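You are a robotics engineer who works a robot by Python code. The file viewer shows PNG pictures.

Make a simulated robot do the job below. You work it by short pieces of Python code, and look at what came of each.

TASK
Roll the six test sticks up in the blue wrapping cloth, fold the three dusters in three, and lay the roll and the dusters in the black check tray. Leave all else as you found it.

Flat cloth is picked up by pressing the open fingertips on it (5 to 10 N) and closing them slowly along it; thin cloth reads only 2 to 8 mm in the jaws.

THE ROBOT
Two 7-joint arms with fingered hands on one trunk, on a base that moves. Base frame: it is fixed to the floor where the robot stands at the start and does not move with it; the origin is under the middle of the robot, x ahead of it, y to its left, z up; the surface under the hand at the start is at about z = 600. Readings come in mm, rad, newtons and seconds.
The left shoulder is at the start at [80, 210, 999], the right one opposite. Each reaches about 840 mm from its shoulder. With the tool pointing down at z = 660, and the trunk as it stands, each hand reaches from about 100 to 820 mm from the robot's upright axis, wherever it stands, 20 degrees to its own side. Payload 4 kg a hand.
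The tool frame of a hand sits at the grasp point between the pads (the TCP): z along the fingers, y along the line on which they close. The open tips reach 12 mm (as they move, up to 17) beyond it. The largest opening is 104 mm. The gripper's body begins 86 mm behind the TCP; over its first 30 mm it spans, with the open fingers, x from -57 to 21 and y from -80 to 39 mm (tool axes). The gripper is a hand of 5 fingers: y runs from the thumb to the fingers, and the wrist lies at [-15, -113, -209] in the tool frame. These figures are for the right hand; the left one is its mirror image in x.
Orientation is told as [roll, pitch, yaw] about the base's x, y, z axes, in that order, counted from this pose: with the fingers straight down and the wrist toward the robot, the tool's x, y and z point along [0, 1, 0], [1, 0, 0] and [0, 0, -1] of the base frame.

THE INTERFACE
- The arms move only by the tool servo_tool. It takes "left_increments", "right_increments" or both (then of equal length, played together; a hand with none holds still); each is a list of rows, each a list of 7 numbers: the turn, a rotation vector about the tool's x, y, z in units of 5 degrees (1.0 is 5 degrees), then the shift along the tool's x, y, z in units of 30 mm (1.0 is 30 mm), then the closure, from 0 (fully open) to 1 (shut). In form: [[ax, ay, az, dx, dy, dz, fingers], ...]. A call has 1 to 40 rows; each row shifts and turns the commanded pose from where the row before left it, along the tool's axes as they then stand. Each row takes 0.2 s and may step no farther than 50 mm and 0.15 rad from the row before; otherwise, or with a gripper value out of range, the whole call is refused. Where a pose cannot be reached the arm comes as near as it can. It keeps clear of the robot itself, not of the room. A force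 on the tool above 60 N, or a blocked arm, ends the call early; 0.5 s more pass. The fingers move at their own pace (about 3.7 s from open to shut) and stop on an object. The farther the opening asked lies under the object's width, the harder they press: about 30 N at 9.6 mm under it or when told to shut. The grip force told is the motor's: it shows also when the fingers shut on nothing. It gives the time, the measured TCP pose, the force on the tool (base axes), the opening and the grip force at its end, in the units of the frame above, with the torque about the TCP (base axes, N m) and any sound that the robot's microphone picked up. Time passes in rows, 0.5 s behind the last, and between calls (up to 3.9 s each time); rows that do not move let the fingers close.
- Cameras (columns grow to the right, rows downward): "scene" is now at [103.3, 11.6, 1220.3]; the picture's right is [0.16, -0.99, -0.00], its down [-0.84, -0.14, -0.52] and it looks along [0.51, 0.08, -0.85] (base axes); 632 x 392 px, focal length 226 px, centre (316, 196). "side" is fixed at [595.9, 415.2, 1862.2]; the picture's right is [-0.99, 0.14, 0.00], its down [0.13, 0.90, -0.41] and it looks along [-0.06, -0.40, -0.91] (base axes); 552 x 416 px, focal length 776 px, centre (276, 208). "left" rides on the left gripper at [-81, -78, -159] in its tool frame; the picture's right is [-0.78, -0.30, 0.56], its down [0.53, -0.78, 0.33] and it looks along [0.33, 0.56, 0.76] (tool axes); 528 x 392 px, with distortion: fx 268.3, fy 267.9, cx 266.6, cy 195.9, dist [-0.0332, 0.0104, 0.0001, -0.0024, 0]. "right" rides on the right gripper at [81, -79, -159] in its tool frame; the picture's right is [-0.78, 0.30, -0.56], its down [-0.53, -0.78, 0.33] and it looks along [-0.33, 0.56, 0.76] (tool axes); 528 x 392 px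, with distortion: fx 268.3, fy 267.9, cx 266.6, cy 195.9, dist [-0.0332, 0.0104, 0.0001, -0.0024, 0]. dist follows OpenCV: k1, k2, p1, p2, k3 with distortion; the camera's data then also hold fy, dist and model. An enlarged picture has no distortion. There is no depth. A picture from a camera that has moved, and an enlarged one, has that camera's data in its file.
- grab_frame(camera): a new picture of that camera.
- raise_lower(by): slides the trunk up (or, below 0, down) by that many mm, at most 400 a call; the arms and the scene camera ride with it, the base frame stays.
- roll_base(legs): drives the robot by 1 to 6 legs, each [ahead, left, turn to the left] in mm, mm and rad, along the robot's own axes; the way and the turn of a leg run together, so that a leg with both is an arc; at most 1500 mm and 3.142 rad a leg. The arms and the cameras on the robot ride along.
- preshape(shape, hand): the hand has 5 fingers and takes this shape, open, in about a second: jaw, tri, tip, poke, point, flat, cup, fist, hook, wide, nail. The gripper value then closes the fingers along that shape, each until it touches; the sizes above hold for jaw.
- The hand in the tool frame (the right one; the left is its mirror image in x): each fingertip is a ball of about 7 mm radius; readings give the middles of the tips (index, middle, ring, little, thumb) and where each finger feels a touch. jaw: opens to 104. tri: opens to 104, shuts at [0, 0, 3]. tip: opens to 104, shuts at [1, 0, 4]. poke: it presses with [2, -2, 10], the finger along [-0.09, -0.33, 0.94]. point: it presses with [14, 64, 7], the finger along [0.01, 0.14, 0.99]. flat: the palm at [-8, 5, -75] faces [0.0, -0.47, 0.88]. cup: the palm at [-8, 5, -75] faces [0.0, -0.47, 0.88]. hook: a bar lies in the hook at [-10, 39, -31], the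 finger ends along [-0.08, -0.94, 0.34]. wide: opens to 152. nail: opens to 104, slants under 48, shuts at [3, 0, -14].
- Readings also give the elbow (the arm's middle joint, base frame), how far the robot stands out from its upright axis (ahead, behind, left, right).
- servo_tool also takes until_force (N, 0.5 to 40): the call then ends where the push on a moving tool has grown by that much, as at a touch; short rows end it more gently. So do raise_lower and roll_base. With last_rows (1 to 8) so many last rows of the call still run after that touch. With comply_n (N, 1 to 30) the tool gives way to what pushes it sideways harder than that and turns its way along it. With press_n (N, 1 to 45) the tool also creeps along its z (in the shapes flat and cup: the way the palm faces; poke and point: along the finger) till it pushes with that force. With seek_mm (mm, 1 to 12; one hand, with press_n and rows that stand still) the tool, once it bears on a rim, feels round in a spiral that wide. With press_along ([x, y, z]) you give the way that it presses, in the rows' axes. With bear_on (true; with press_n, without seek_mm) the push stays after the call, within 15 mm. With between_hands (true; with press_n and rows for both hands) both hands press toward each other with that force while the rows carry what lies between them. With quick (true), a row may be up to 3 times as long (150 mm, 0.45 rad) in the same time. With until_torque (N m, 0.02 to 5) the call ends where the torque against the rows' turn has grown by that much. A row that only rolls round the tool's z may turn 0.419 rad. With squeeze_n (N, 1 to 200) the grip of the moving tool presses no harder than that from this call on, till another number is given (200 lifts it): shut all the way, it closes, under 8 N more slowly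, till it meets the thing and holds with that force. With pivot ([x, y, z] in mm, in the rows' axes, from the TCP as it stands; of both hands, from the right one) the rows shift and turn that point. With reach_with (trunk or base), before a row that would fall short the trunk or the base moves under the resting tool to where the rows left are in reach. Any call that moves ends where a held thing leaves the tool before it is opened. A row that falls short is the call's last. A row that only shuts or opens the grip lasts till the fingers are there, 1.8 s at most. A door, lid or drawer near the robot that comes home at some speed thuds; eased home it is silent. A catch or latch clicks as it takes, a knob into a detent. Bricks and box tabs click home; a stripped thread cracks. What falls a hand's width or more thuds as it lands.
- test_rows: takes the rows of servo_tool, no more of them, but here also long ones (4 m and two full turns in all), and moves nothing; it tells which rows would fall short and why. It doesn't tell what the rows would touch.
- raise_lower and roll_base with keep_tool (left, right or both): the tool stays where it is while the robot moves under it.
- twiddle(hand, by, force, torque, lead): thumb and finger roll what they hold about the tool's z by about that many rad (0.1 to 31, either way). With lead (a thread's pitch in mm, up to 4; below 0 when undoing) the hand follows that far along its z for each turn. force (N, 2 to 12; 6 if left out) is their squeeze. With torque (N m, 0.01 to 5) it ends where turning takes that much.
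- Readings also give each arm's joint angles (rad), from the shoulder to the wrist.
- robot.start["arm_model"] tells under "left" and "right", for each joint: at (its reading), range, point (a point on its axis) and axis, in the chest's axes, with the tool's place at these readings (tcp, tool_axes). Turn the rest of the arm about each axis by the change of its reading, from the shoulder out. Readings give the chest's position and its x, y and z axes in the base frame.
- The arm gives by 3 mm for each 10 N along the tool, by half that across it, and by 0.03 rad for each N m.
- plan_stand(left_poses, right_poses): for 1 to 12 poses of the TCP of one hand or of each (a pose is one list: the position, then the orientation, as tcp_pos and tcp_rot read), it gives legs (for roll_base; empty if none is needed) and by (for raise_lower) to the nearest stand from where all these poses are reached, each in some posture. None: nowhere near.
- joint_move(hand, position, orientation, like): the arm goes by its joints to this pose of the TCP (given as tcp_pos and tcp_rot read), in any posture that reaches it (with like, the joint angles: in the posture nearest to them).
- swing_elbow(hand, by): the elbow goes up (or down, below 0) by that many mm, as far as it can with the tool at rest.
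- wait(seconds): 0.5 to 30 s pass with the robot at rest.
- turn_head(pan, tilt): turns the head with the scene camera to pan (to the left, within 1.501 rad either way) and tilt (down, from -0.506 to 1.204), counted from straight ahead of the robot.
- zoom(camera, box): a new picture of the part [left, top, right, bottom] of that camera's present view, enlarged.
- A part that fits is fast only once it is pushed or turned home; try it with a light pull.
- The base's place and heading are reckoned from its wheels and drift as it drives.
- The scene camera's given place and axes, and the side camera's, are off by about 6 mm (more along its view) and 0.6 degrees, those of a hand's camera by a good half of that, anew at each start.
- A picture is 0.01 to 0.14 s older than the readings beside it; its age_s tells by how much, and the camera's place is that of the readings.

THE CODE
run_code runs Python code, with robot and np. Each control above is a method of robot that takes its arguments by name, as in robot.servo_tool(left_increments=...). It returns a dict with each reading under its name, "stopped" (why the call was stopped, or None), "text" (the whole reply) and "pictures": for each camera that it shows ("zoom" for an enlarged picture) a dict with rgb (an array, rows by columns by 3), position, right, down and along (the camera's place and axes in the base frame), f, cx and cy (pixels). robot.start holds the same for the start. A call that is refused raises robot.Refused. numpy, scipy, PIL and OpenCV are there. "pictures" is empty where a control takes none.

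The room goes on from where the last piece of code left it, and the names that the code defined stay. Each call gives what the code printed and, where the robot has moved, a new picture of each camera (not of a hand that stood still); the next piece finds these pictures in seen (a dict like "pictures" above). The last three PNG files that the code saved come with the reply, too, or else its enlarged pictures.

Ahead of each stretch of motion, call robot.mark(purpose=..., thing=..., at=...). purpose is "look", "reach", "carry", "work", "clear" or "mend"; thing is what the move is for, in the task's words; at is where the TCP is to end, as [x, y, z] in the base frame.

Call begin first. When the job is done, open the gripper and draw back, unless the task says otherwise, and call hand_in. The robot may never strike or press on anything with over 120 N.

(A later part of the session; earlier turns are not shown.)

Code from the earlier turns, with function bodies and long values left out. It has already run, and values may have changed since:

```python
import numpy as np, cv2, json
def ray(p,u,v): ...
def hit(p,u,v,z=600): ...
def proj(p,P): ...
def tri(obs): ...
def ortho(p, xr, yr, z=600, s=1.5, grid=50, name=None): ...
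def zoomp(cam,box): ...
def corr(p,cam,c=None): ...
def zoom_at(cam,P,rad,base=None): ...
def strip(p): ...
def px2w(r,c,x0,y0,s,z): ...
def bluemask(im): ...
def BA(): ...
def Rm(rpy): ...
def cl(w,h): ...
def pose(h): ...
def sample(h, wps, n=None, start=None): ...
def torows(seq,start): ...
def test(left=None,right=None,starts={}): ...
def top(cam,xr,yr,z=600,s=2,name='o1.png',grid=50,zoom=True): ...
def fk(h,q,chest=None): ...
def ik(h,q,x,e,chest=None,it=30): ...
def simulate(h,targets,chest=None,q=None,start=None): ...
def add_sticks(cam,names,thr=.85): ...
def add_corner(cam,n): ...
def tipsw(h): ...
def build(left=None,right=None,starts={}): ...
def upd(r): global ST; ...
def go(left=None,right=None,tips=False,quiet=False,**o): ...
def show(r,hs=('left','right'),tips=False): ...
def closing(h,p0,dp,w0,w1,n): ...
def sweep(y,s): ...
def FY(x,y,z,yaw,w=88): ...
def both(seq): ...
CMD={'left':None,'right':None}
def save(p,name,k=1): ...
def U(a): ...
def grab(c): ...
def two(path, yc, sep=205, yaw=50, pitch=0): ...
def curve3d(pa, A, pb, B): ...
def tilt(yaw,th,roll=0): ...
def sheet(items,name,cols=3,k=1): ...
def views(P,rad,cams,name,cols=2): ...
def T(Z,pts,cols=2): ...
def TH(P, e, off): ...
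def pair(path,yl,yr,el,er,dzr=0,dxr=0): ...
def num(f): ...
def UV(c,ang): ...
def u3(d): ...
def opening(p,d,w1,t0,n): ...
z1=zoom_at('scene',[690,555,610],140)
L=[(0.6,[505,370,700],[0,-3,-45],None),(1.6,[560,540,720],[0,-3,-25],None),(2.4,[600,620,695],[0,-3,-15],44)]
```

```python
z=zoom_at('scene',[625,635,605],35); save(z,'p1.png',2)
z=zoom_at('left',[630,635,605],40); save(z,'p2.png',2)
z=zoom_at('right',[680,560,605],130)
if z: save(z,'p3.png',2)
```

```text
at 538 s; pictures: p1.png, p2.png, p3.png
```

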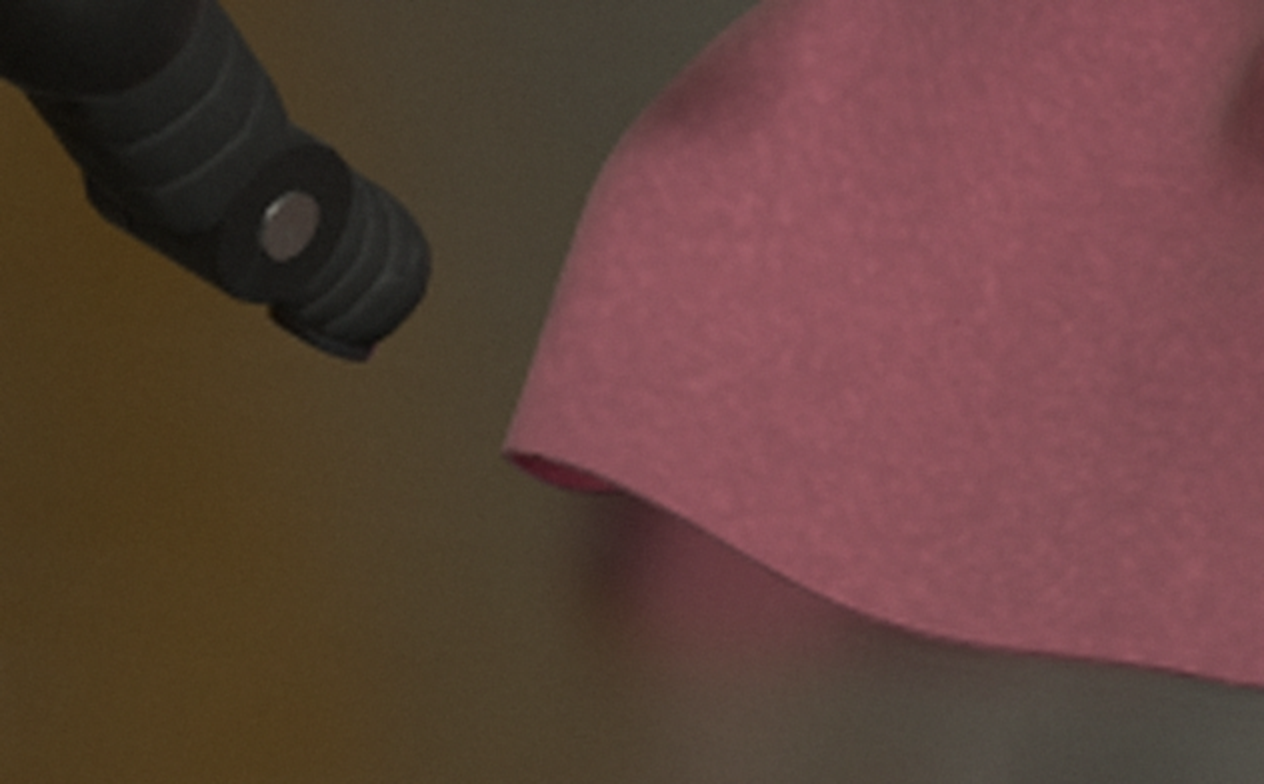

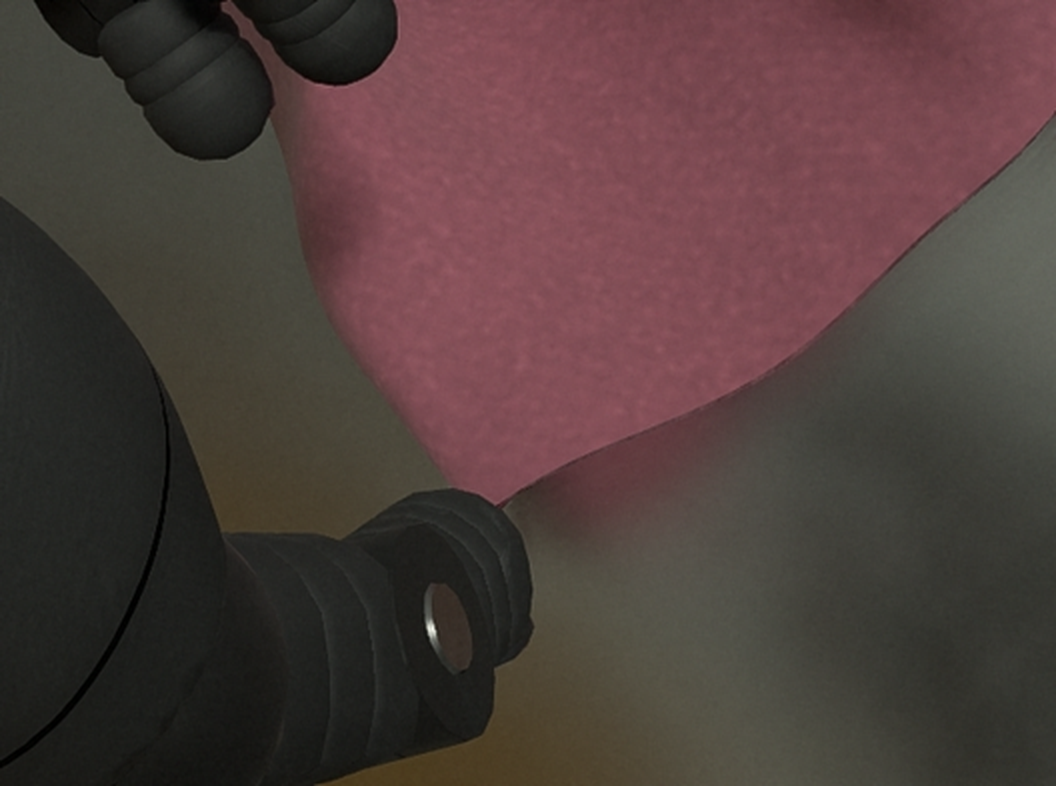

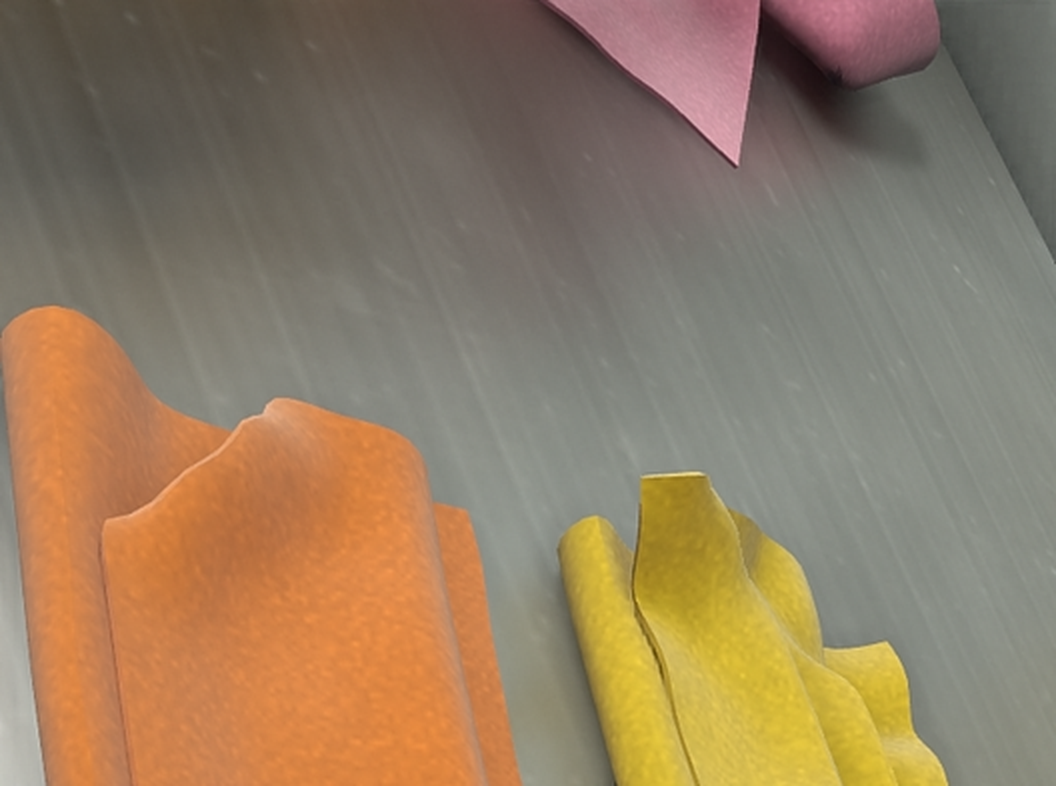

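```python
Z=views([680,480,605],60,['scene','left','right'],'v.png')
for sh in [(20,80),(20,110),(20,140)]:
    s=np.array([*sh,0.])
    print('shift',sh)
    for yaw in (80,95):
        P=np.array([686,461,609.])+36*u3(yaw)
        simulate('right',[(list(np.array([560,380,700])-s),[0,-3,65]),(list((P-s).round()),[0,-3,yaw])])
    simulate('left',[(list(np.array([560,600,700])-s),[0,-3,-20]),(list(np.array([540,575,860])-s),[0,-3,-48]),(list(np.array([470,575,620])-s),[0,-3,-48])])
```

```text
shift (20, 80)
[np.float64(540.0), np.float64(300.0), np.float64(700.0)] [0, -3, 65] err 0.000 elbow [314. -23. 786.] wrist [501. 181. 903.] q [ 0.4   0.82 -1.05  1.54  0.98 -1.26 -0.35]
[np.float64(672.0), np.float64(416.0), np.float64(609.0)] [0, -3, 80] err 0.039 elbow [391. 152. 882.] wrist [652. 287. 814.] q [-0.33  1.22 -0.84  0.12  1.51 -0.96 -1.27]
[np.float64(540.0), np.float64(300.0), np.float64(700.0)] [0, -3, 65] err 0.000 elbow [314. -23. 786.] wrist [501. 181. 903.] q [ 0.4   0.82 -1.05  1.54  0.98 -1.26 -0.35]
[np.float64(663.0), np.float64(417.0), np.float64(609.0)] [0, -3, 95] err 0.098 elbow [395. 147. 888.] wrist [654. 284. 819.] q [-0.32  1.23 -0.99  0.13  1.68 -1.09 -1.49]
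[np.float64(540.0), np.float64(520.0), np.float64(700.0)] [0, -3, -20] err 0.000 elbow [182. 651. 747.] wrist [428. 577. 903.] q [ 1.11  0.61 -1.11  1.85  0.69 -1.37 -0.09]
[np.float64(520.0), np.float64(495.0), np.float64(860.0)] [0, -3, -48] err 0.000 elbow [272. 711. 848.] wrist [ 448.  597. 1063.] q [ 0.92  1.09 -0.81  1.79  1.33 -1.67 -0.25]
[np.float64(450.0), np.float64(495.0), np.float64(620.0)] [0, -3, -48] err 0.000 elbow [104. 560. 705.] wrist [378. 597. 823.] q [ 1.59  0.23 -1.37  1.87  0.81 -1.49 -0.91]
shift (20, 110)
[np.float64(540.0), np.float64(270.0), np.float64(700.0)] [0, -3, 65] err 0.000 elbow [301. -38. 782.] wrist [501. 151. 903.] q [ 0.49  0.8  -1.06  1.57  1.01 -1.29 -0.42]
[np.float64(672.0), np.float64(386.0), np.float64(609.0)] [0, -3, 80] err 0.011 elbow [394. 141. 881.] wrist [661. 260. 813.] q [-0.29  1.22 -0.81  0.11  1.49 -1.   -1.33]
[np.float64(540.0), np.float64(270.0), np.float64(700.0)] [0, -3, 65] err 0.000 elbow [301. -38. 782.] wrist [501. 151. 903.] q [ 0.49  0.8  -1.06  1.57  1.01 -1.29 -0.42]
[np.float64(663.0), np.float64(387.0), np.float64(609.0)] [0, -3, 95] err 0.084 elbow [398. 121. 881.] wrist [659. 257. 818.] q [-0.22  1.2  -1.05  0.22  1.71 -1.12 -1.48]
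[np.float64(540.0), np.float64(490.0), np.float64(700.0)] [0, -3, -20] err 0.000 elbow [192. 645. 746.] wrist [428. 547. 903.] q [ 1.04  0.6  -1.13  1.88  0.62 -1.37 -0.  ]
[np.float64(520.0), np.float64(465.0), np.float64(860.0)] [0, -3, -48] err 0.000 elbow [286. 699. 847.] wrist [ 448.  567. 1063.] q [ 0.84  1.09 -0.82  1.82  1.29 -1.66 -0.17]
[np.float64(450.0), np.float64(465.0), np.float64(620.0)] [0, -3, -48] err 0.000 elbow [104. 545. 702.] wrist [378. 567. 823.] q [ 1.6   0.17 -1.45  1.9   0.73 -1.47 -0.86]
shift (20, 140)
[np.float64(540.0), np.float64(240.0), np.float64(700.0)] [0, -3, 65] err 0.000 elbow [287. -50. 779.] wrist [501. 121. 903.] q [ 0.58  0.78 -1.05  1.59  1.05 -1.33 -0.48]
[np.float64(672.0), np.float64(356.0), np.float64(609.0)] [0, -3, 80] err 0.000 elbow [394. 114. 871.] wrist [665. 231. 812.] q [-0.2   1.18 -0.83  0.22  1.47 -1.04 -1.31]
[np.float64(540.0), np.float64(240.0), np.float64(700.0)] [0, -3, 65] err 0.000 elbow [287. -50. 779.] wrist [501. 121. 903.] q [ 0.58  0.78 -1.05  1.59  1.05 -1.33 -0.48]
[np.float64(663.0), np.float64(357.0), np.float64(609.0)] [0, -3, 95] err 0.041 elbow [399. 134. 891.] wrist [674. 231. 815.] q [-0.26  1.25 -0.84  0.04  1.57 -1.19 -1.62]
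[np.float64(540.0), np.float64(460.0), np.float64(700.0)] [0, -3, -20] err 0.000 elbow [203. 639. 745.] wrist [428. 517. 903.] q [ 0.96  0.6  -1.15  1.89  0.56 -1.37  0.09]
[np.float64(520.0), np.float64(435.0), np.float64(860.0)] [0, -3, -48] err 0.000 elbow [302. 686. 846.] wrist [ 448.  537. 1063.] q [ 0.77  1.09 -0.82  1.84  1.24 -1.66 -0.09]
[np.float64(450.0), np.float64(435.0), np.float64(620.0)] [0, -3, -48] err 0.000 elbow [103. 535. 701.] wrist [378. 537. 823.] q [ 1.62  0.13 -1.55  1.92  0.66 -1.44 -0.8 ]
at 538 s; pictures: v.png
```

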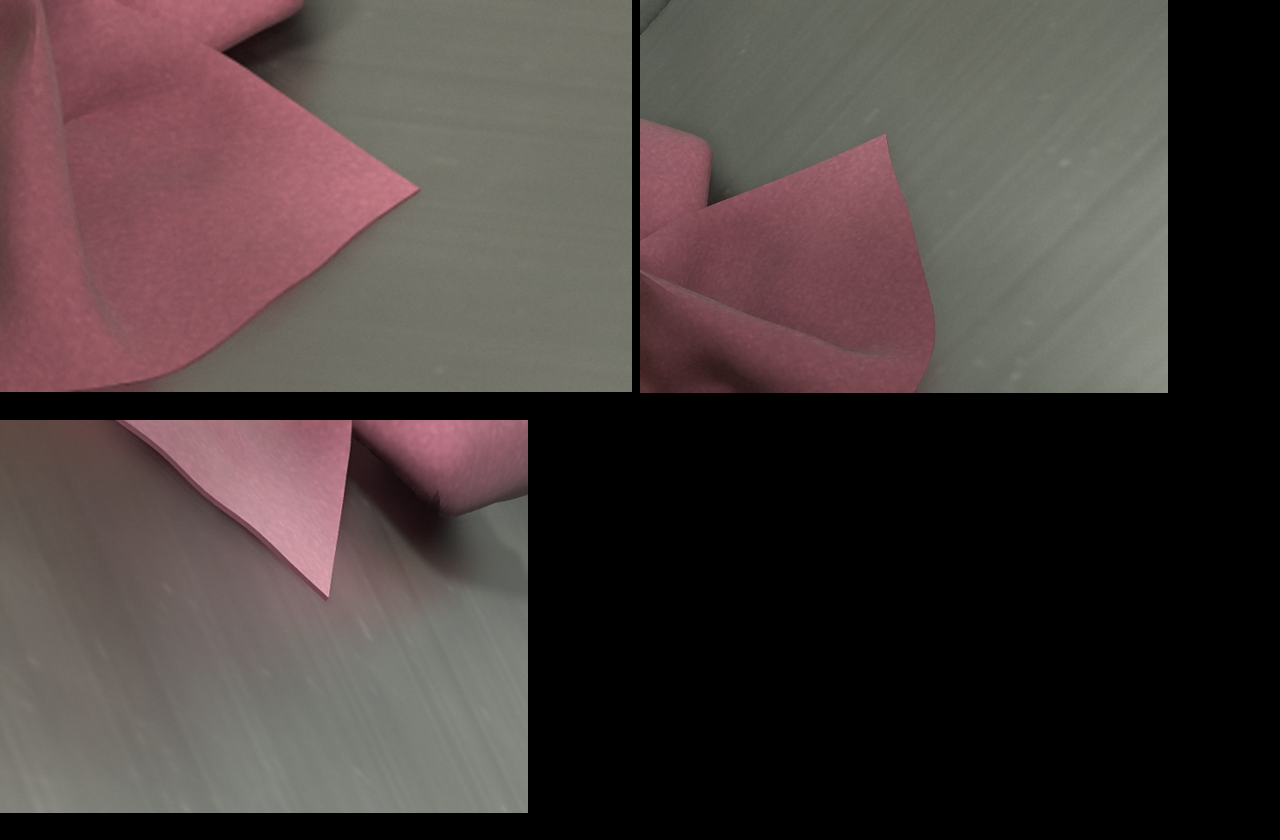

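```python
robot.mark(purpose='reach',thing='pink duster',at=[668,503,612])
L=[(0.8,[645,545,680],[0,-3,-15],30),(1.4,[667,505,640],[0,-3,-15],30),(2.2,[668,503,612.5],[0,-3,-15],30)]
simulate('left',[(w[1],w[2]) for w in L]+[([545,450,611],[0,-3,-60])])
r=go(L,None,tips=True)
Z=views([680,540,605],130,['scene','left'],'v.png')
```

```text
[645, 545, 680] [0, -3, -15] err 0.000 elbow [254. 664. 784.] wrist [529. 592. 883.] q [ 0.84  0.82 -1.    1.41  0.73 -1.16 -0.05]
[667, 505, 640] [0, -3, -15] err 0.000 elbow [271. 643. 780.] wrist [551. 552. 843.] q [ 0.7   0.79 -1.02  1.28  0.66 -1.03  0.01]
[668, 503, 612.5] [0, -3, -15] err 0.000 elbow [267. 636. 773.] wrist [552. 550. 816.] q [ 0.69  0.76 -1.04  1.23  0.64 -0.96 -0.01]
[545, 450, 611] [0, -3, -60] err 0.000 elbow [214. 653. 758.] wrist [496. 565. 814.] q [ 0.95  0.67 -1.21  1.46  1.13 -1.21 -0.84]
t 540.8 stopped None
  left [668.4, 501.3, 614.8] [ -0.1  -2.8 -15.1] err [ 0.4 -1.7  2.3] F [0.9, -0.4, 6.6] w 28.6 gf 0.0 touch None
   tips [[-8.6, 21.8, 4.5], [0.2, -22.2, 3.1]] j [0.702, 0.77, -1.051, 1.239, 0.651, -0.967, 0.005] elb [268.0, 639.0, 775.0]
at 541 s; pictures: scene, left, side, v.png
```

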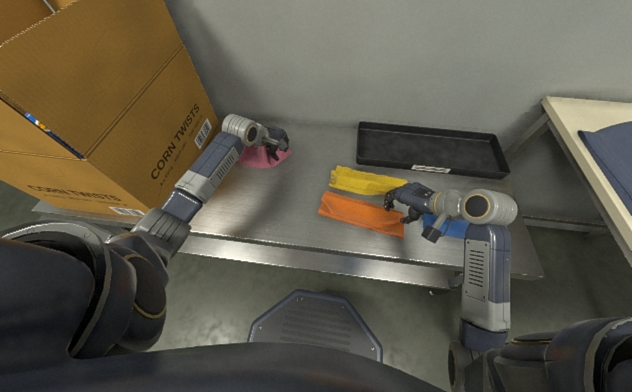

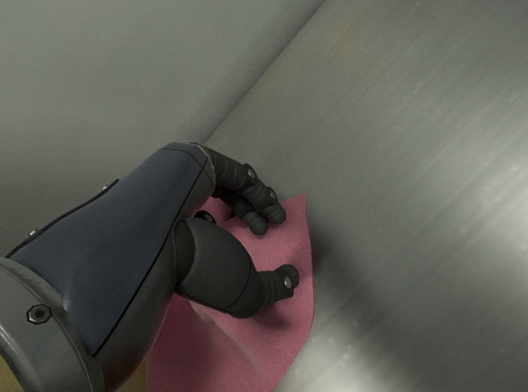

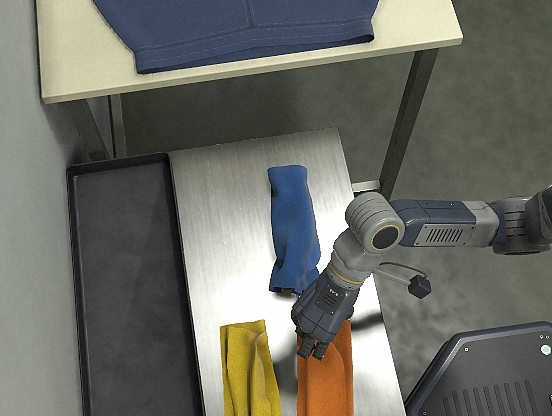

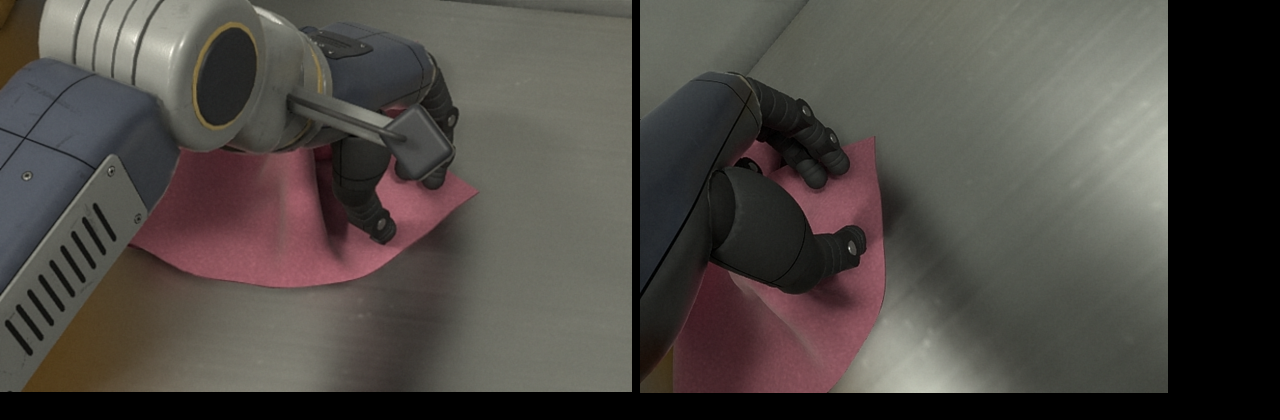

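```python
robot.mark(purpose='work',thing='pink duster',at=[525,445,613])
CMD['left']=None
L=[(1.2,[612,462,614.8],[0,-3,-35],30),(2.8,[525,440,614.8],[0,-3,-58],30)]
r=go(L,None,tips=True,press_n=6)
Z=views([590,510,605],150,['scene','left','right'],'v.png')
```

```text
t 543.9 stopped None
  left [525.7, 440.1, 614.5] [  0.4  -2.5 -57.8]  F [1.5, -1.2, 6.2] w 30.5 gf 0.1 touch None
   tips [[-8.6, 21.8, 4.5], [-1.1, -23.8, 2.6]] j [1.019, 0.593, -1.244, 1.588, 1.026, -1.239, -0.757] elb [194.0, 644.0, 745.0]
at 544 s; pictures: scene, left, side, v.png
```

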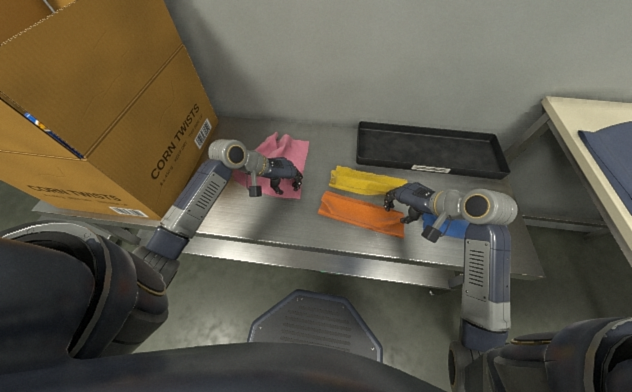

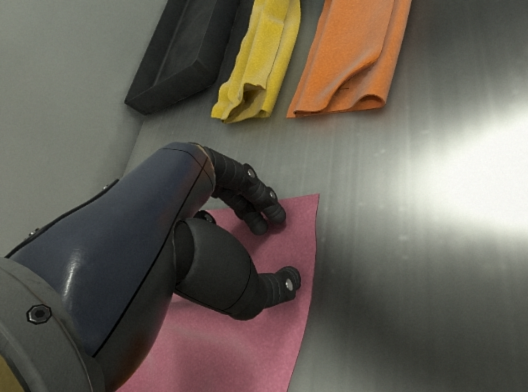

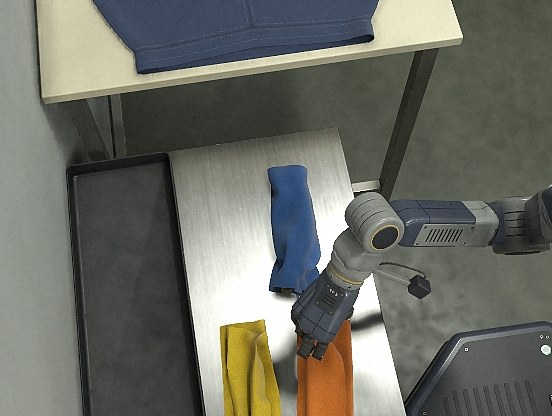

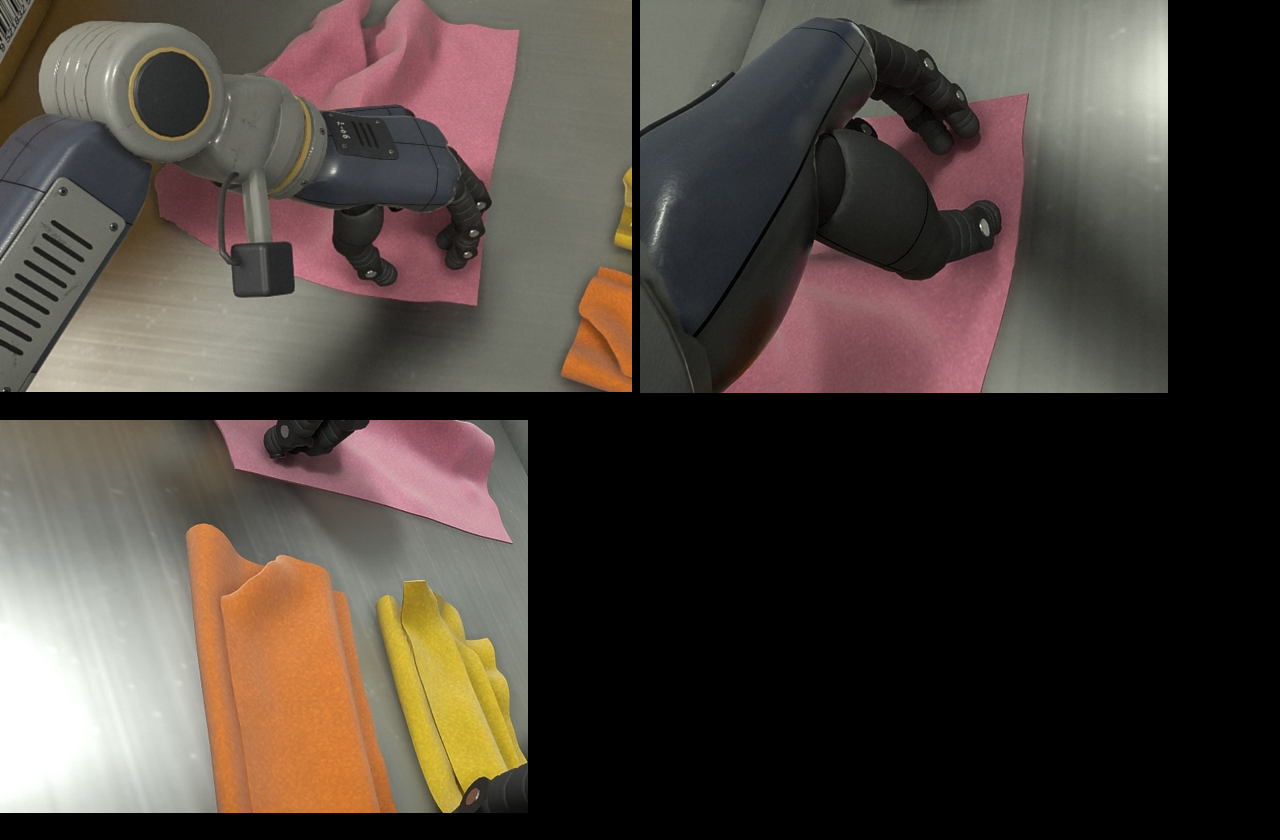

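```python
T(Z,[(477,305),(1028,93),(236,469)])
T(Z,[(519,30),(512,543)])
z=zoom_at('scene',[545,620,605],50); save(z,'p1.png',2)
q=top('scene',(460,840),(360,700),z=602,s=2.5,name='o1.png',grid=20)
```

```text
[503.  395.3 600.4] [0.8 1.1 0.7]
[753.8 410.6 602.5] [0.2 0.2]
at 544 s; pictures: p1.png, o1.png
```

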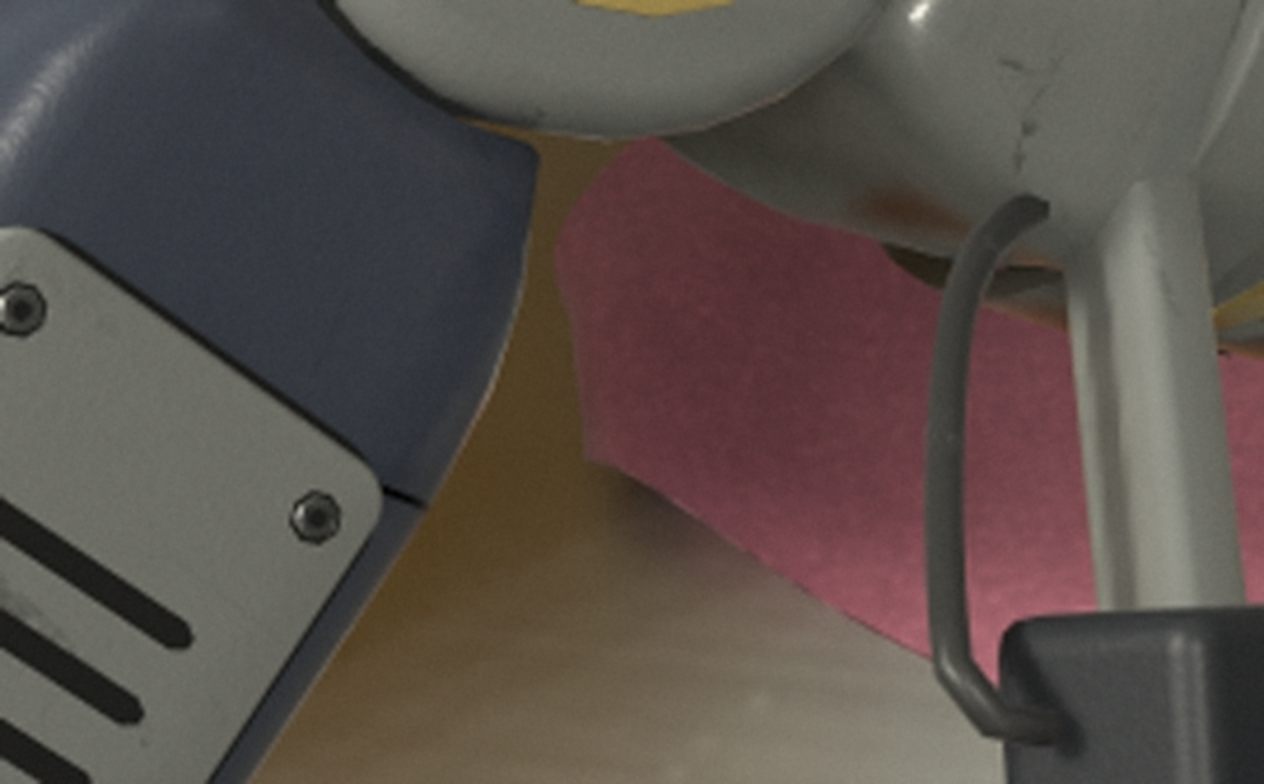

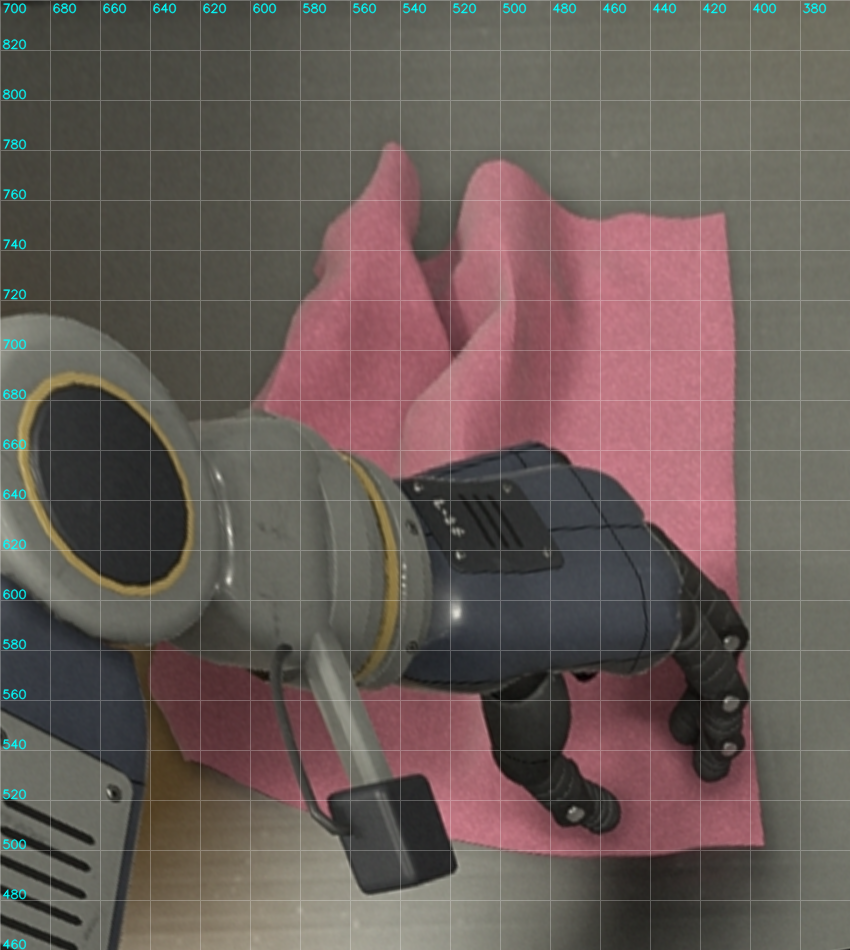

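```python
robot.mark(purpose='reach',thing='pink duster',at=[527,421,610])
P1=np.array([503,395.3,0]); tR=P1+36*u3(47)
L=[(0.5,[526,443,640],[0,-3,-58],30),(1.3,[530,530,690],[0,-3,-50],40),(2.2,[540,612,690],[0,-3,-42],44),(3.0,None,None,44)]
R=[(0.7,[475,150,690],[0,-3,46],40),(1.6,[495,270,700],[0,-3,47],43),(2.4,[520,390,675],[0,-3,47],43),(3.0,tR+[0,0,645],[0,-3,47],43)]
simulate('right',[(w[1],w[2]) for w in R]+[(tR+[0,0,609],[0,-3,47])])
simulate('left',[(w[1],w[2]) for w in L[:3]])
_=test(L,R,CMD)
```

```text
[475, 150, 690] [0, -3, 46] err 0.000 elbow [168. -39. 723.] wrist [399.  50. 893.] q [ 1.06  0.44 -1.17  1.98  0.77 -1.48 -0.4 ]
[495, 270, 700] [0, -3, 47] err 0.000 elbow [255. -28. 747.] wrist [421. 169. 903.] q [ 0.56  0.61 -1.13  1.87  0.63 -1.36  0.  ]
[520, 390, 675] [0, -3, 47] err 0.000 elbow [322.  36. 774.] wrist [446. 289. 878.] q [ 0.11  0.76 -1.08  1.54  0.52 -1.19  0.26]
[527.55194096 421.62873326 645.        ] [0, -3, 47] err 0.000 elbow [328.  57. 776.] wrist [454. 320. 848.] q [ 0.    0.77 -1.08  1.38  0.49 -1.09  0.29]
[527.55194096 421.62873326 609.        ] [0, -3, 47] err 0.000 elbow [316.  57. 767.] wrist [454. 320. 812.] q [ 0.    0.72 -1.11  1.32  0.46 -0.99  0.28]
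[526, 443, 640] [0, -3, -58] err 0.000 elbow [202. 652. 753.] wrist [473. 556. 843.] q [ 1.    0.64 -1.21  1.62  1.07 -1.29 -0.72]
[530, 530, 690] [0, -3, -50] err 0.000 elbow [191. 681. 770.] wrist [462. 635. 893.] q [ 1.14  0.74 -1.1   1.64  1.16 -1.41 -0.7 ]
[540, 612, 690] [0, -3, -42] err 0.000 elbow [179. 695. 779.] wrist [458. 706. 893.] q [ 1.22  0.79 -1.03  1.52  1.2  -1.41 -0.77]
every row is in reach
left fingertips at the last pose, as now bent (base frame): [[550.0, 591.0, 684.0], [562.0, 605.0, 684.0], [549.0, 638.0, 741.0], [556.0, 647.0, 748.0], [522.0, 628.0, 682.0]]
right fingertips at the last pose, as now bent (base frame): [[537.0, 444.0, 641.0], [550.0, 432.0, 641.0], [539.0, 396.0, 698.0], [546.0, 387.0, 705.0], [510.0, 402.0, 639.0]]
at 544 s; pictures: scene, side
```

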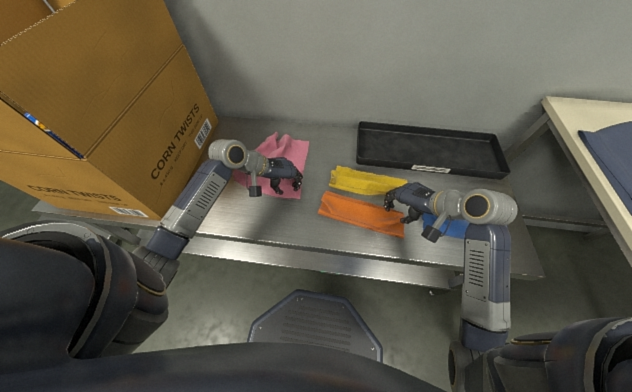

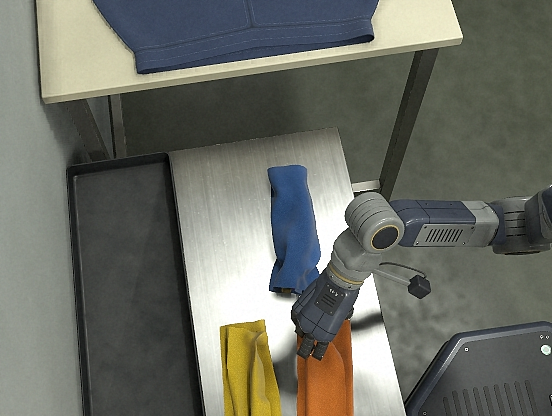

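```python
L=[(0.5,[526,443,640],[0,-3,-58],30),(1.3,[530,530,690],[0,-3,-48],40),(2.2,[535,605,690],[0,-3,-35],44),(3.0,None,None,44)]
r=go(L,R)
Z=views([620,520,605],160,['scene','left','right'],'v.png')
q=top('scene',(460,840),(360,700),z=602,s=2.5,name='o1.png',grid=20)
z=zoom_at('scene',[555,620,605],50); save(z,'p1.png',2)
```

```text
t 547.5 stopped None
  left [534.4, 605.7, 686.3] [ -0.3  -3.1 -35. ] err [-0.6  0.7 -3.7] F [0.5, -1.9, 0.7] w 41.9 gf 0.1 touch None
  right [527.2, 420.6, 643.3] [ 0.1 -3.  47.3] err [-0.4 -1.  -1.7] F [-2.9, -1.3, 1.6] w 42.9 gf 0.1 touch None
at 547 s; pictures: scene, right, left, side, v.png, o1.png, p1.png
```

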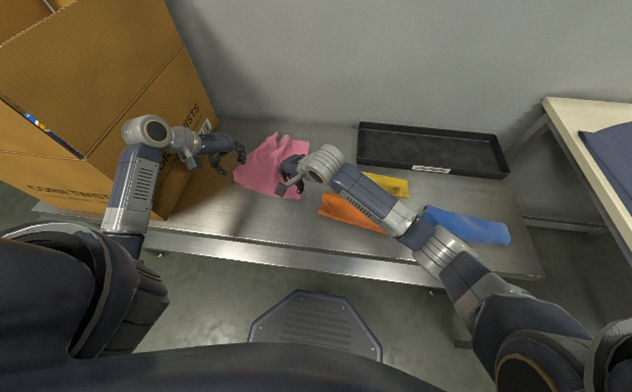

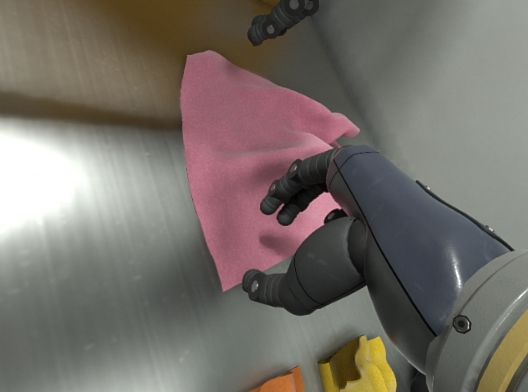

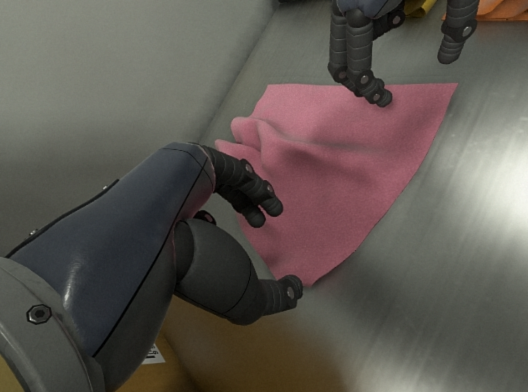

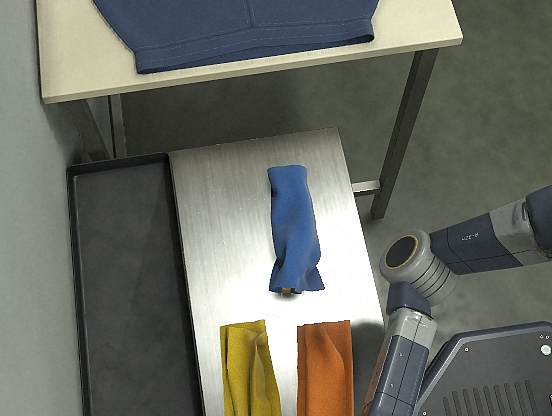

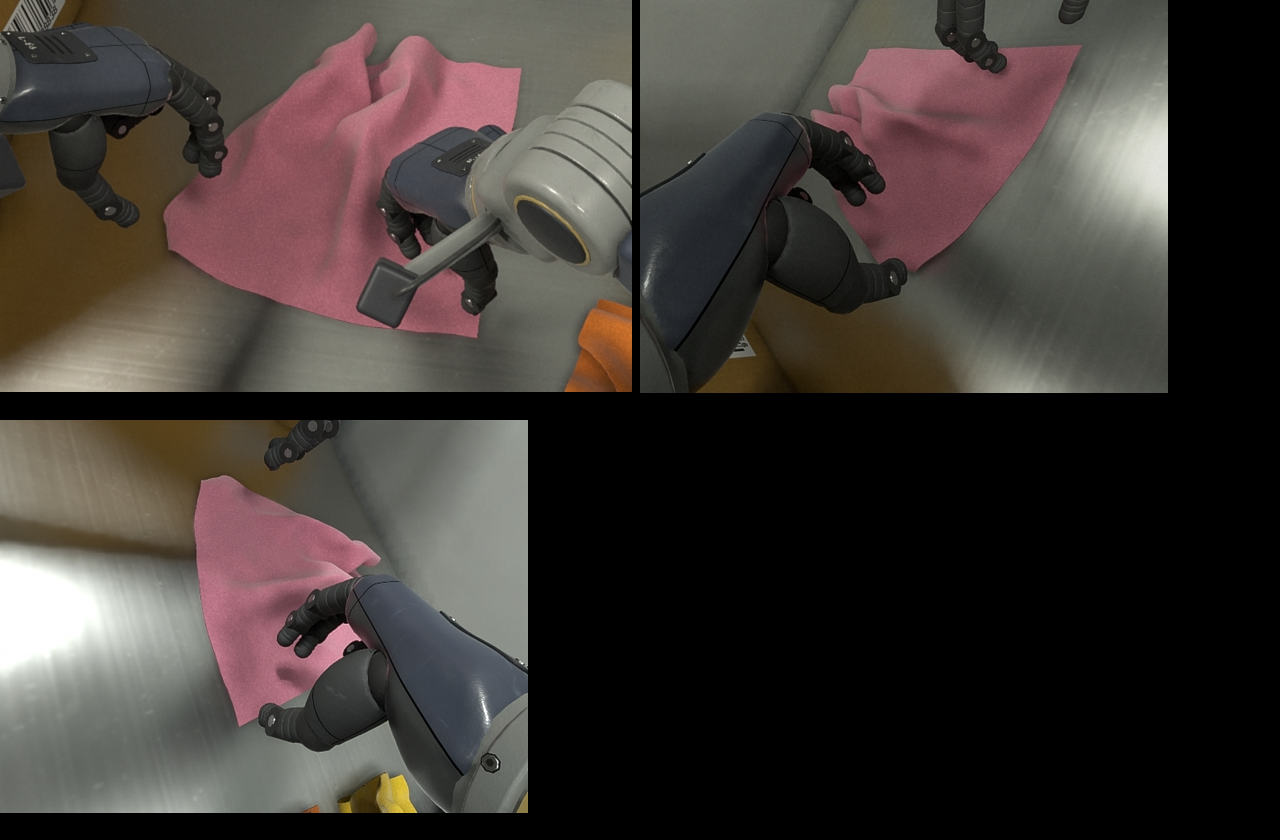

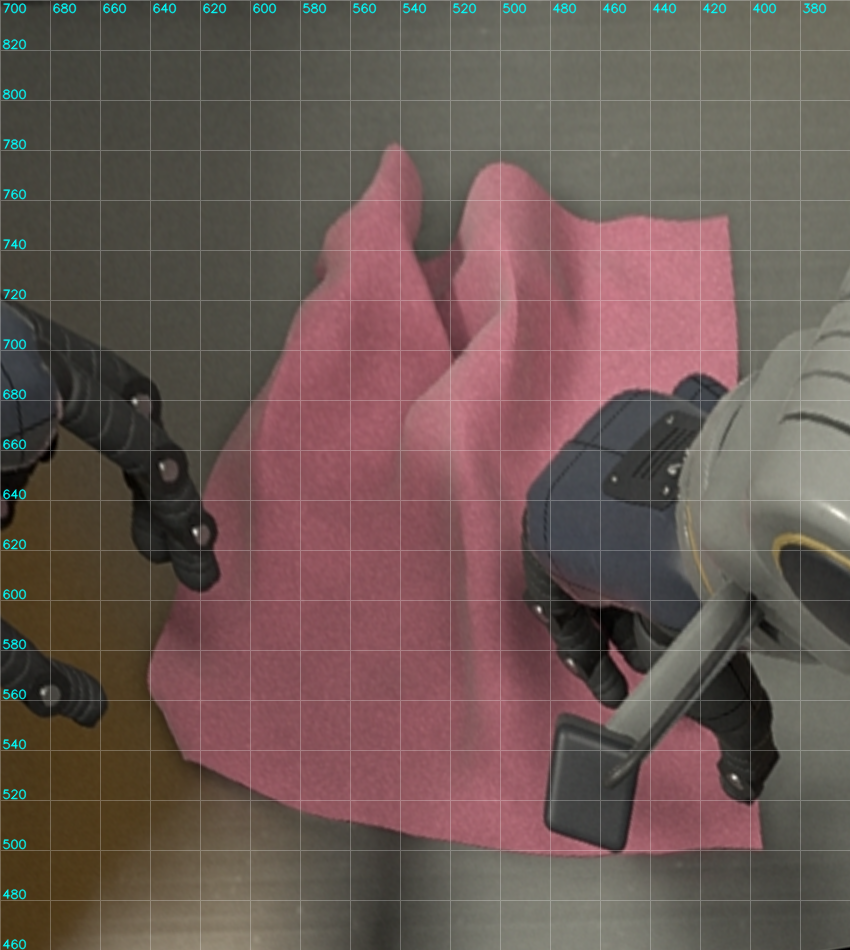

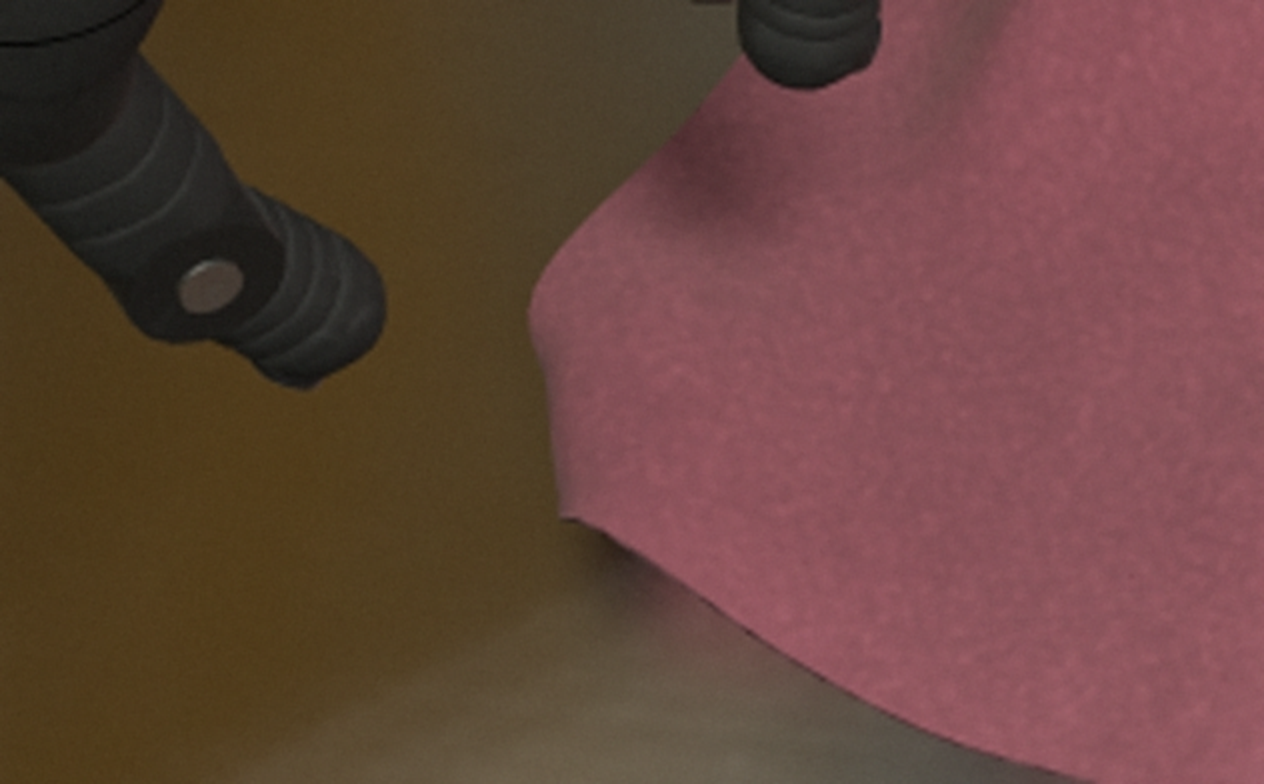

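```python
T(Z,[(477,337),(1082,44),(240,726)])
robot.mark(purpose='reach',thing='pink duster',at=[526,421,611])
tR=np.array([502.3,395.3,0])+36*u3(47)+[0,0.7,0]
r=go(None,[(0.6,tR+[0,0,620],[0,-3,47],43),(1.2,tR+[0,0,611.5],[0,-3,47],43),(1.6,None,None,43)],tips=True)
Z=views([520,415,605],50,['scene','left','right'],'v.png')
```

```text
[501.6 396.3 602. ] [0.9 0.9 1.4]
t 549.2 stopped None
  right [526.0, 421.7, 614.3] [ 0.1 -2.9 47.3] err [-0.9 -0.6  2.8] F [-1.6, -1.2, 10.3] w 43.5 gf 0.0 touch None
   tips [[8.9, 28.3, 3.8], [-0.6, -29.6, 2.7]] j [0.007, 0.719, -1.1, 1.34, 0.463, -1.011, 0.269] elb [316.0, 56.0, 766.0]
at 549 s; pictures: scene, right, side, v.png
```

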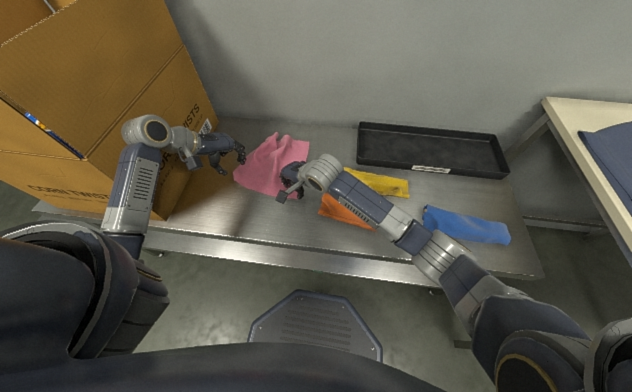

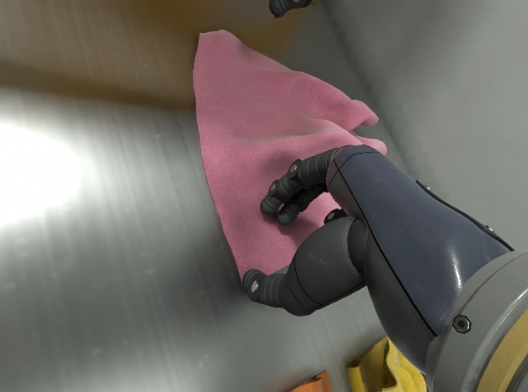

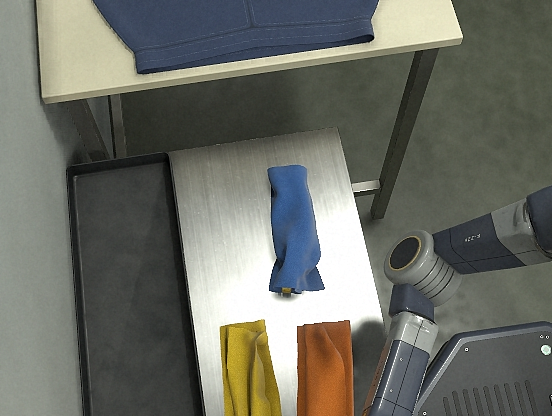

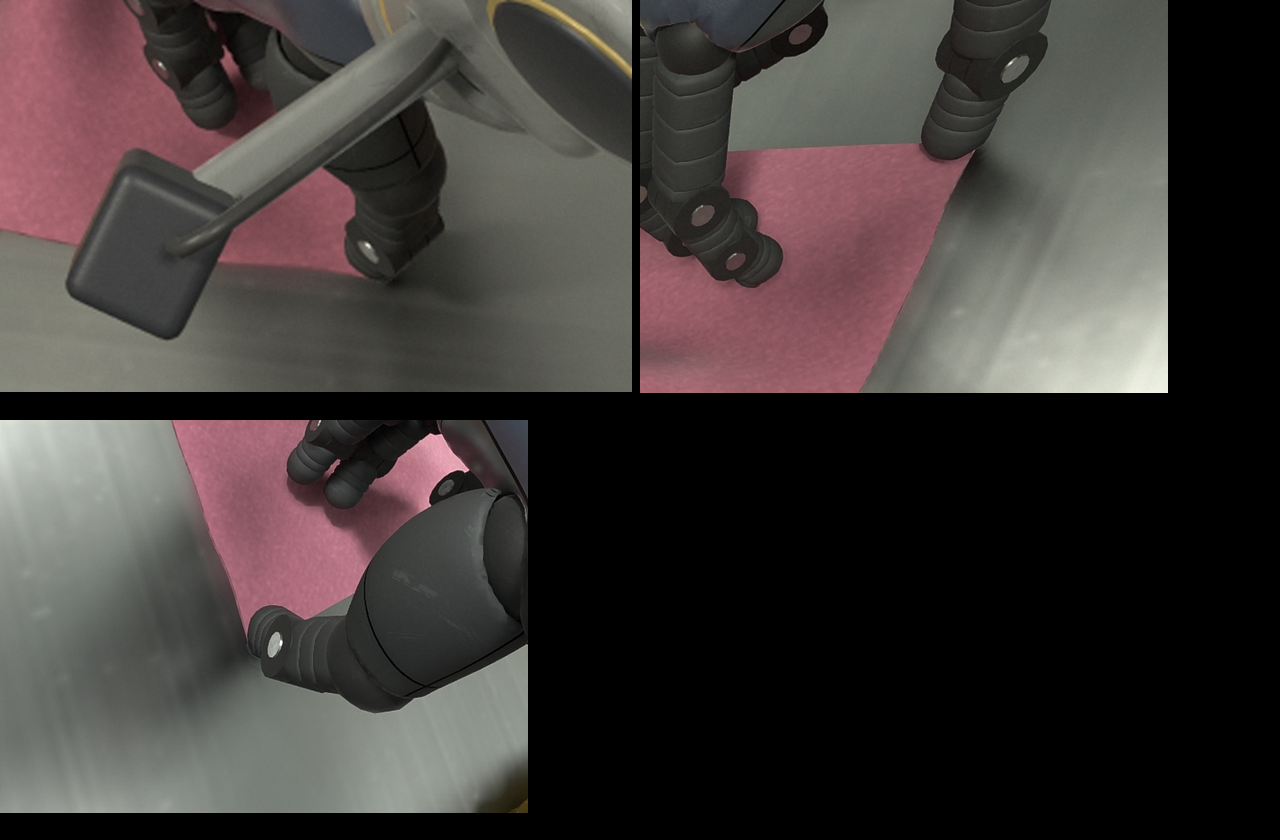

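```python
print([ (k,v) for k,v in r.items() if 'touch' in k or 'feel' in k])
robot.mark(purpose='reach',thing='pink duster',at=[522,417,611])
p0=tR+[0,0,611.7]
r=go(None,closing('right',p0,-6*u3(47),43,16,8)+[(2.0,None,None,16)],tips=True)
Z=views([520,415,605],50,['scene','left','right'],'v.png')
```

```text
[]
t 553.2 stopped stopped in row 10 (right hand): the held thing left the tool; the commanded pose is now the measured one stopped in row 10 (right hand): the held thing left the tool; the commanded pose is now the measured one
  right [522.8, 417.6, 614.4] [ 0.1 -3.1 47.3]  F [0.0, -0.5, 3.8] w 16.5 gf 0.0 touch None
   tips [[9.0, 14.4, 4.1], [-0.8, -19.2, 2.7]] j [0.028, 0.702, -1.103, 1.367, 0.452, -1.018, 0.265] elb [312.0, 52.0, 763.0]
at 553 s; pictures: scene, right, side, v.png
```

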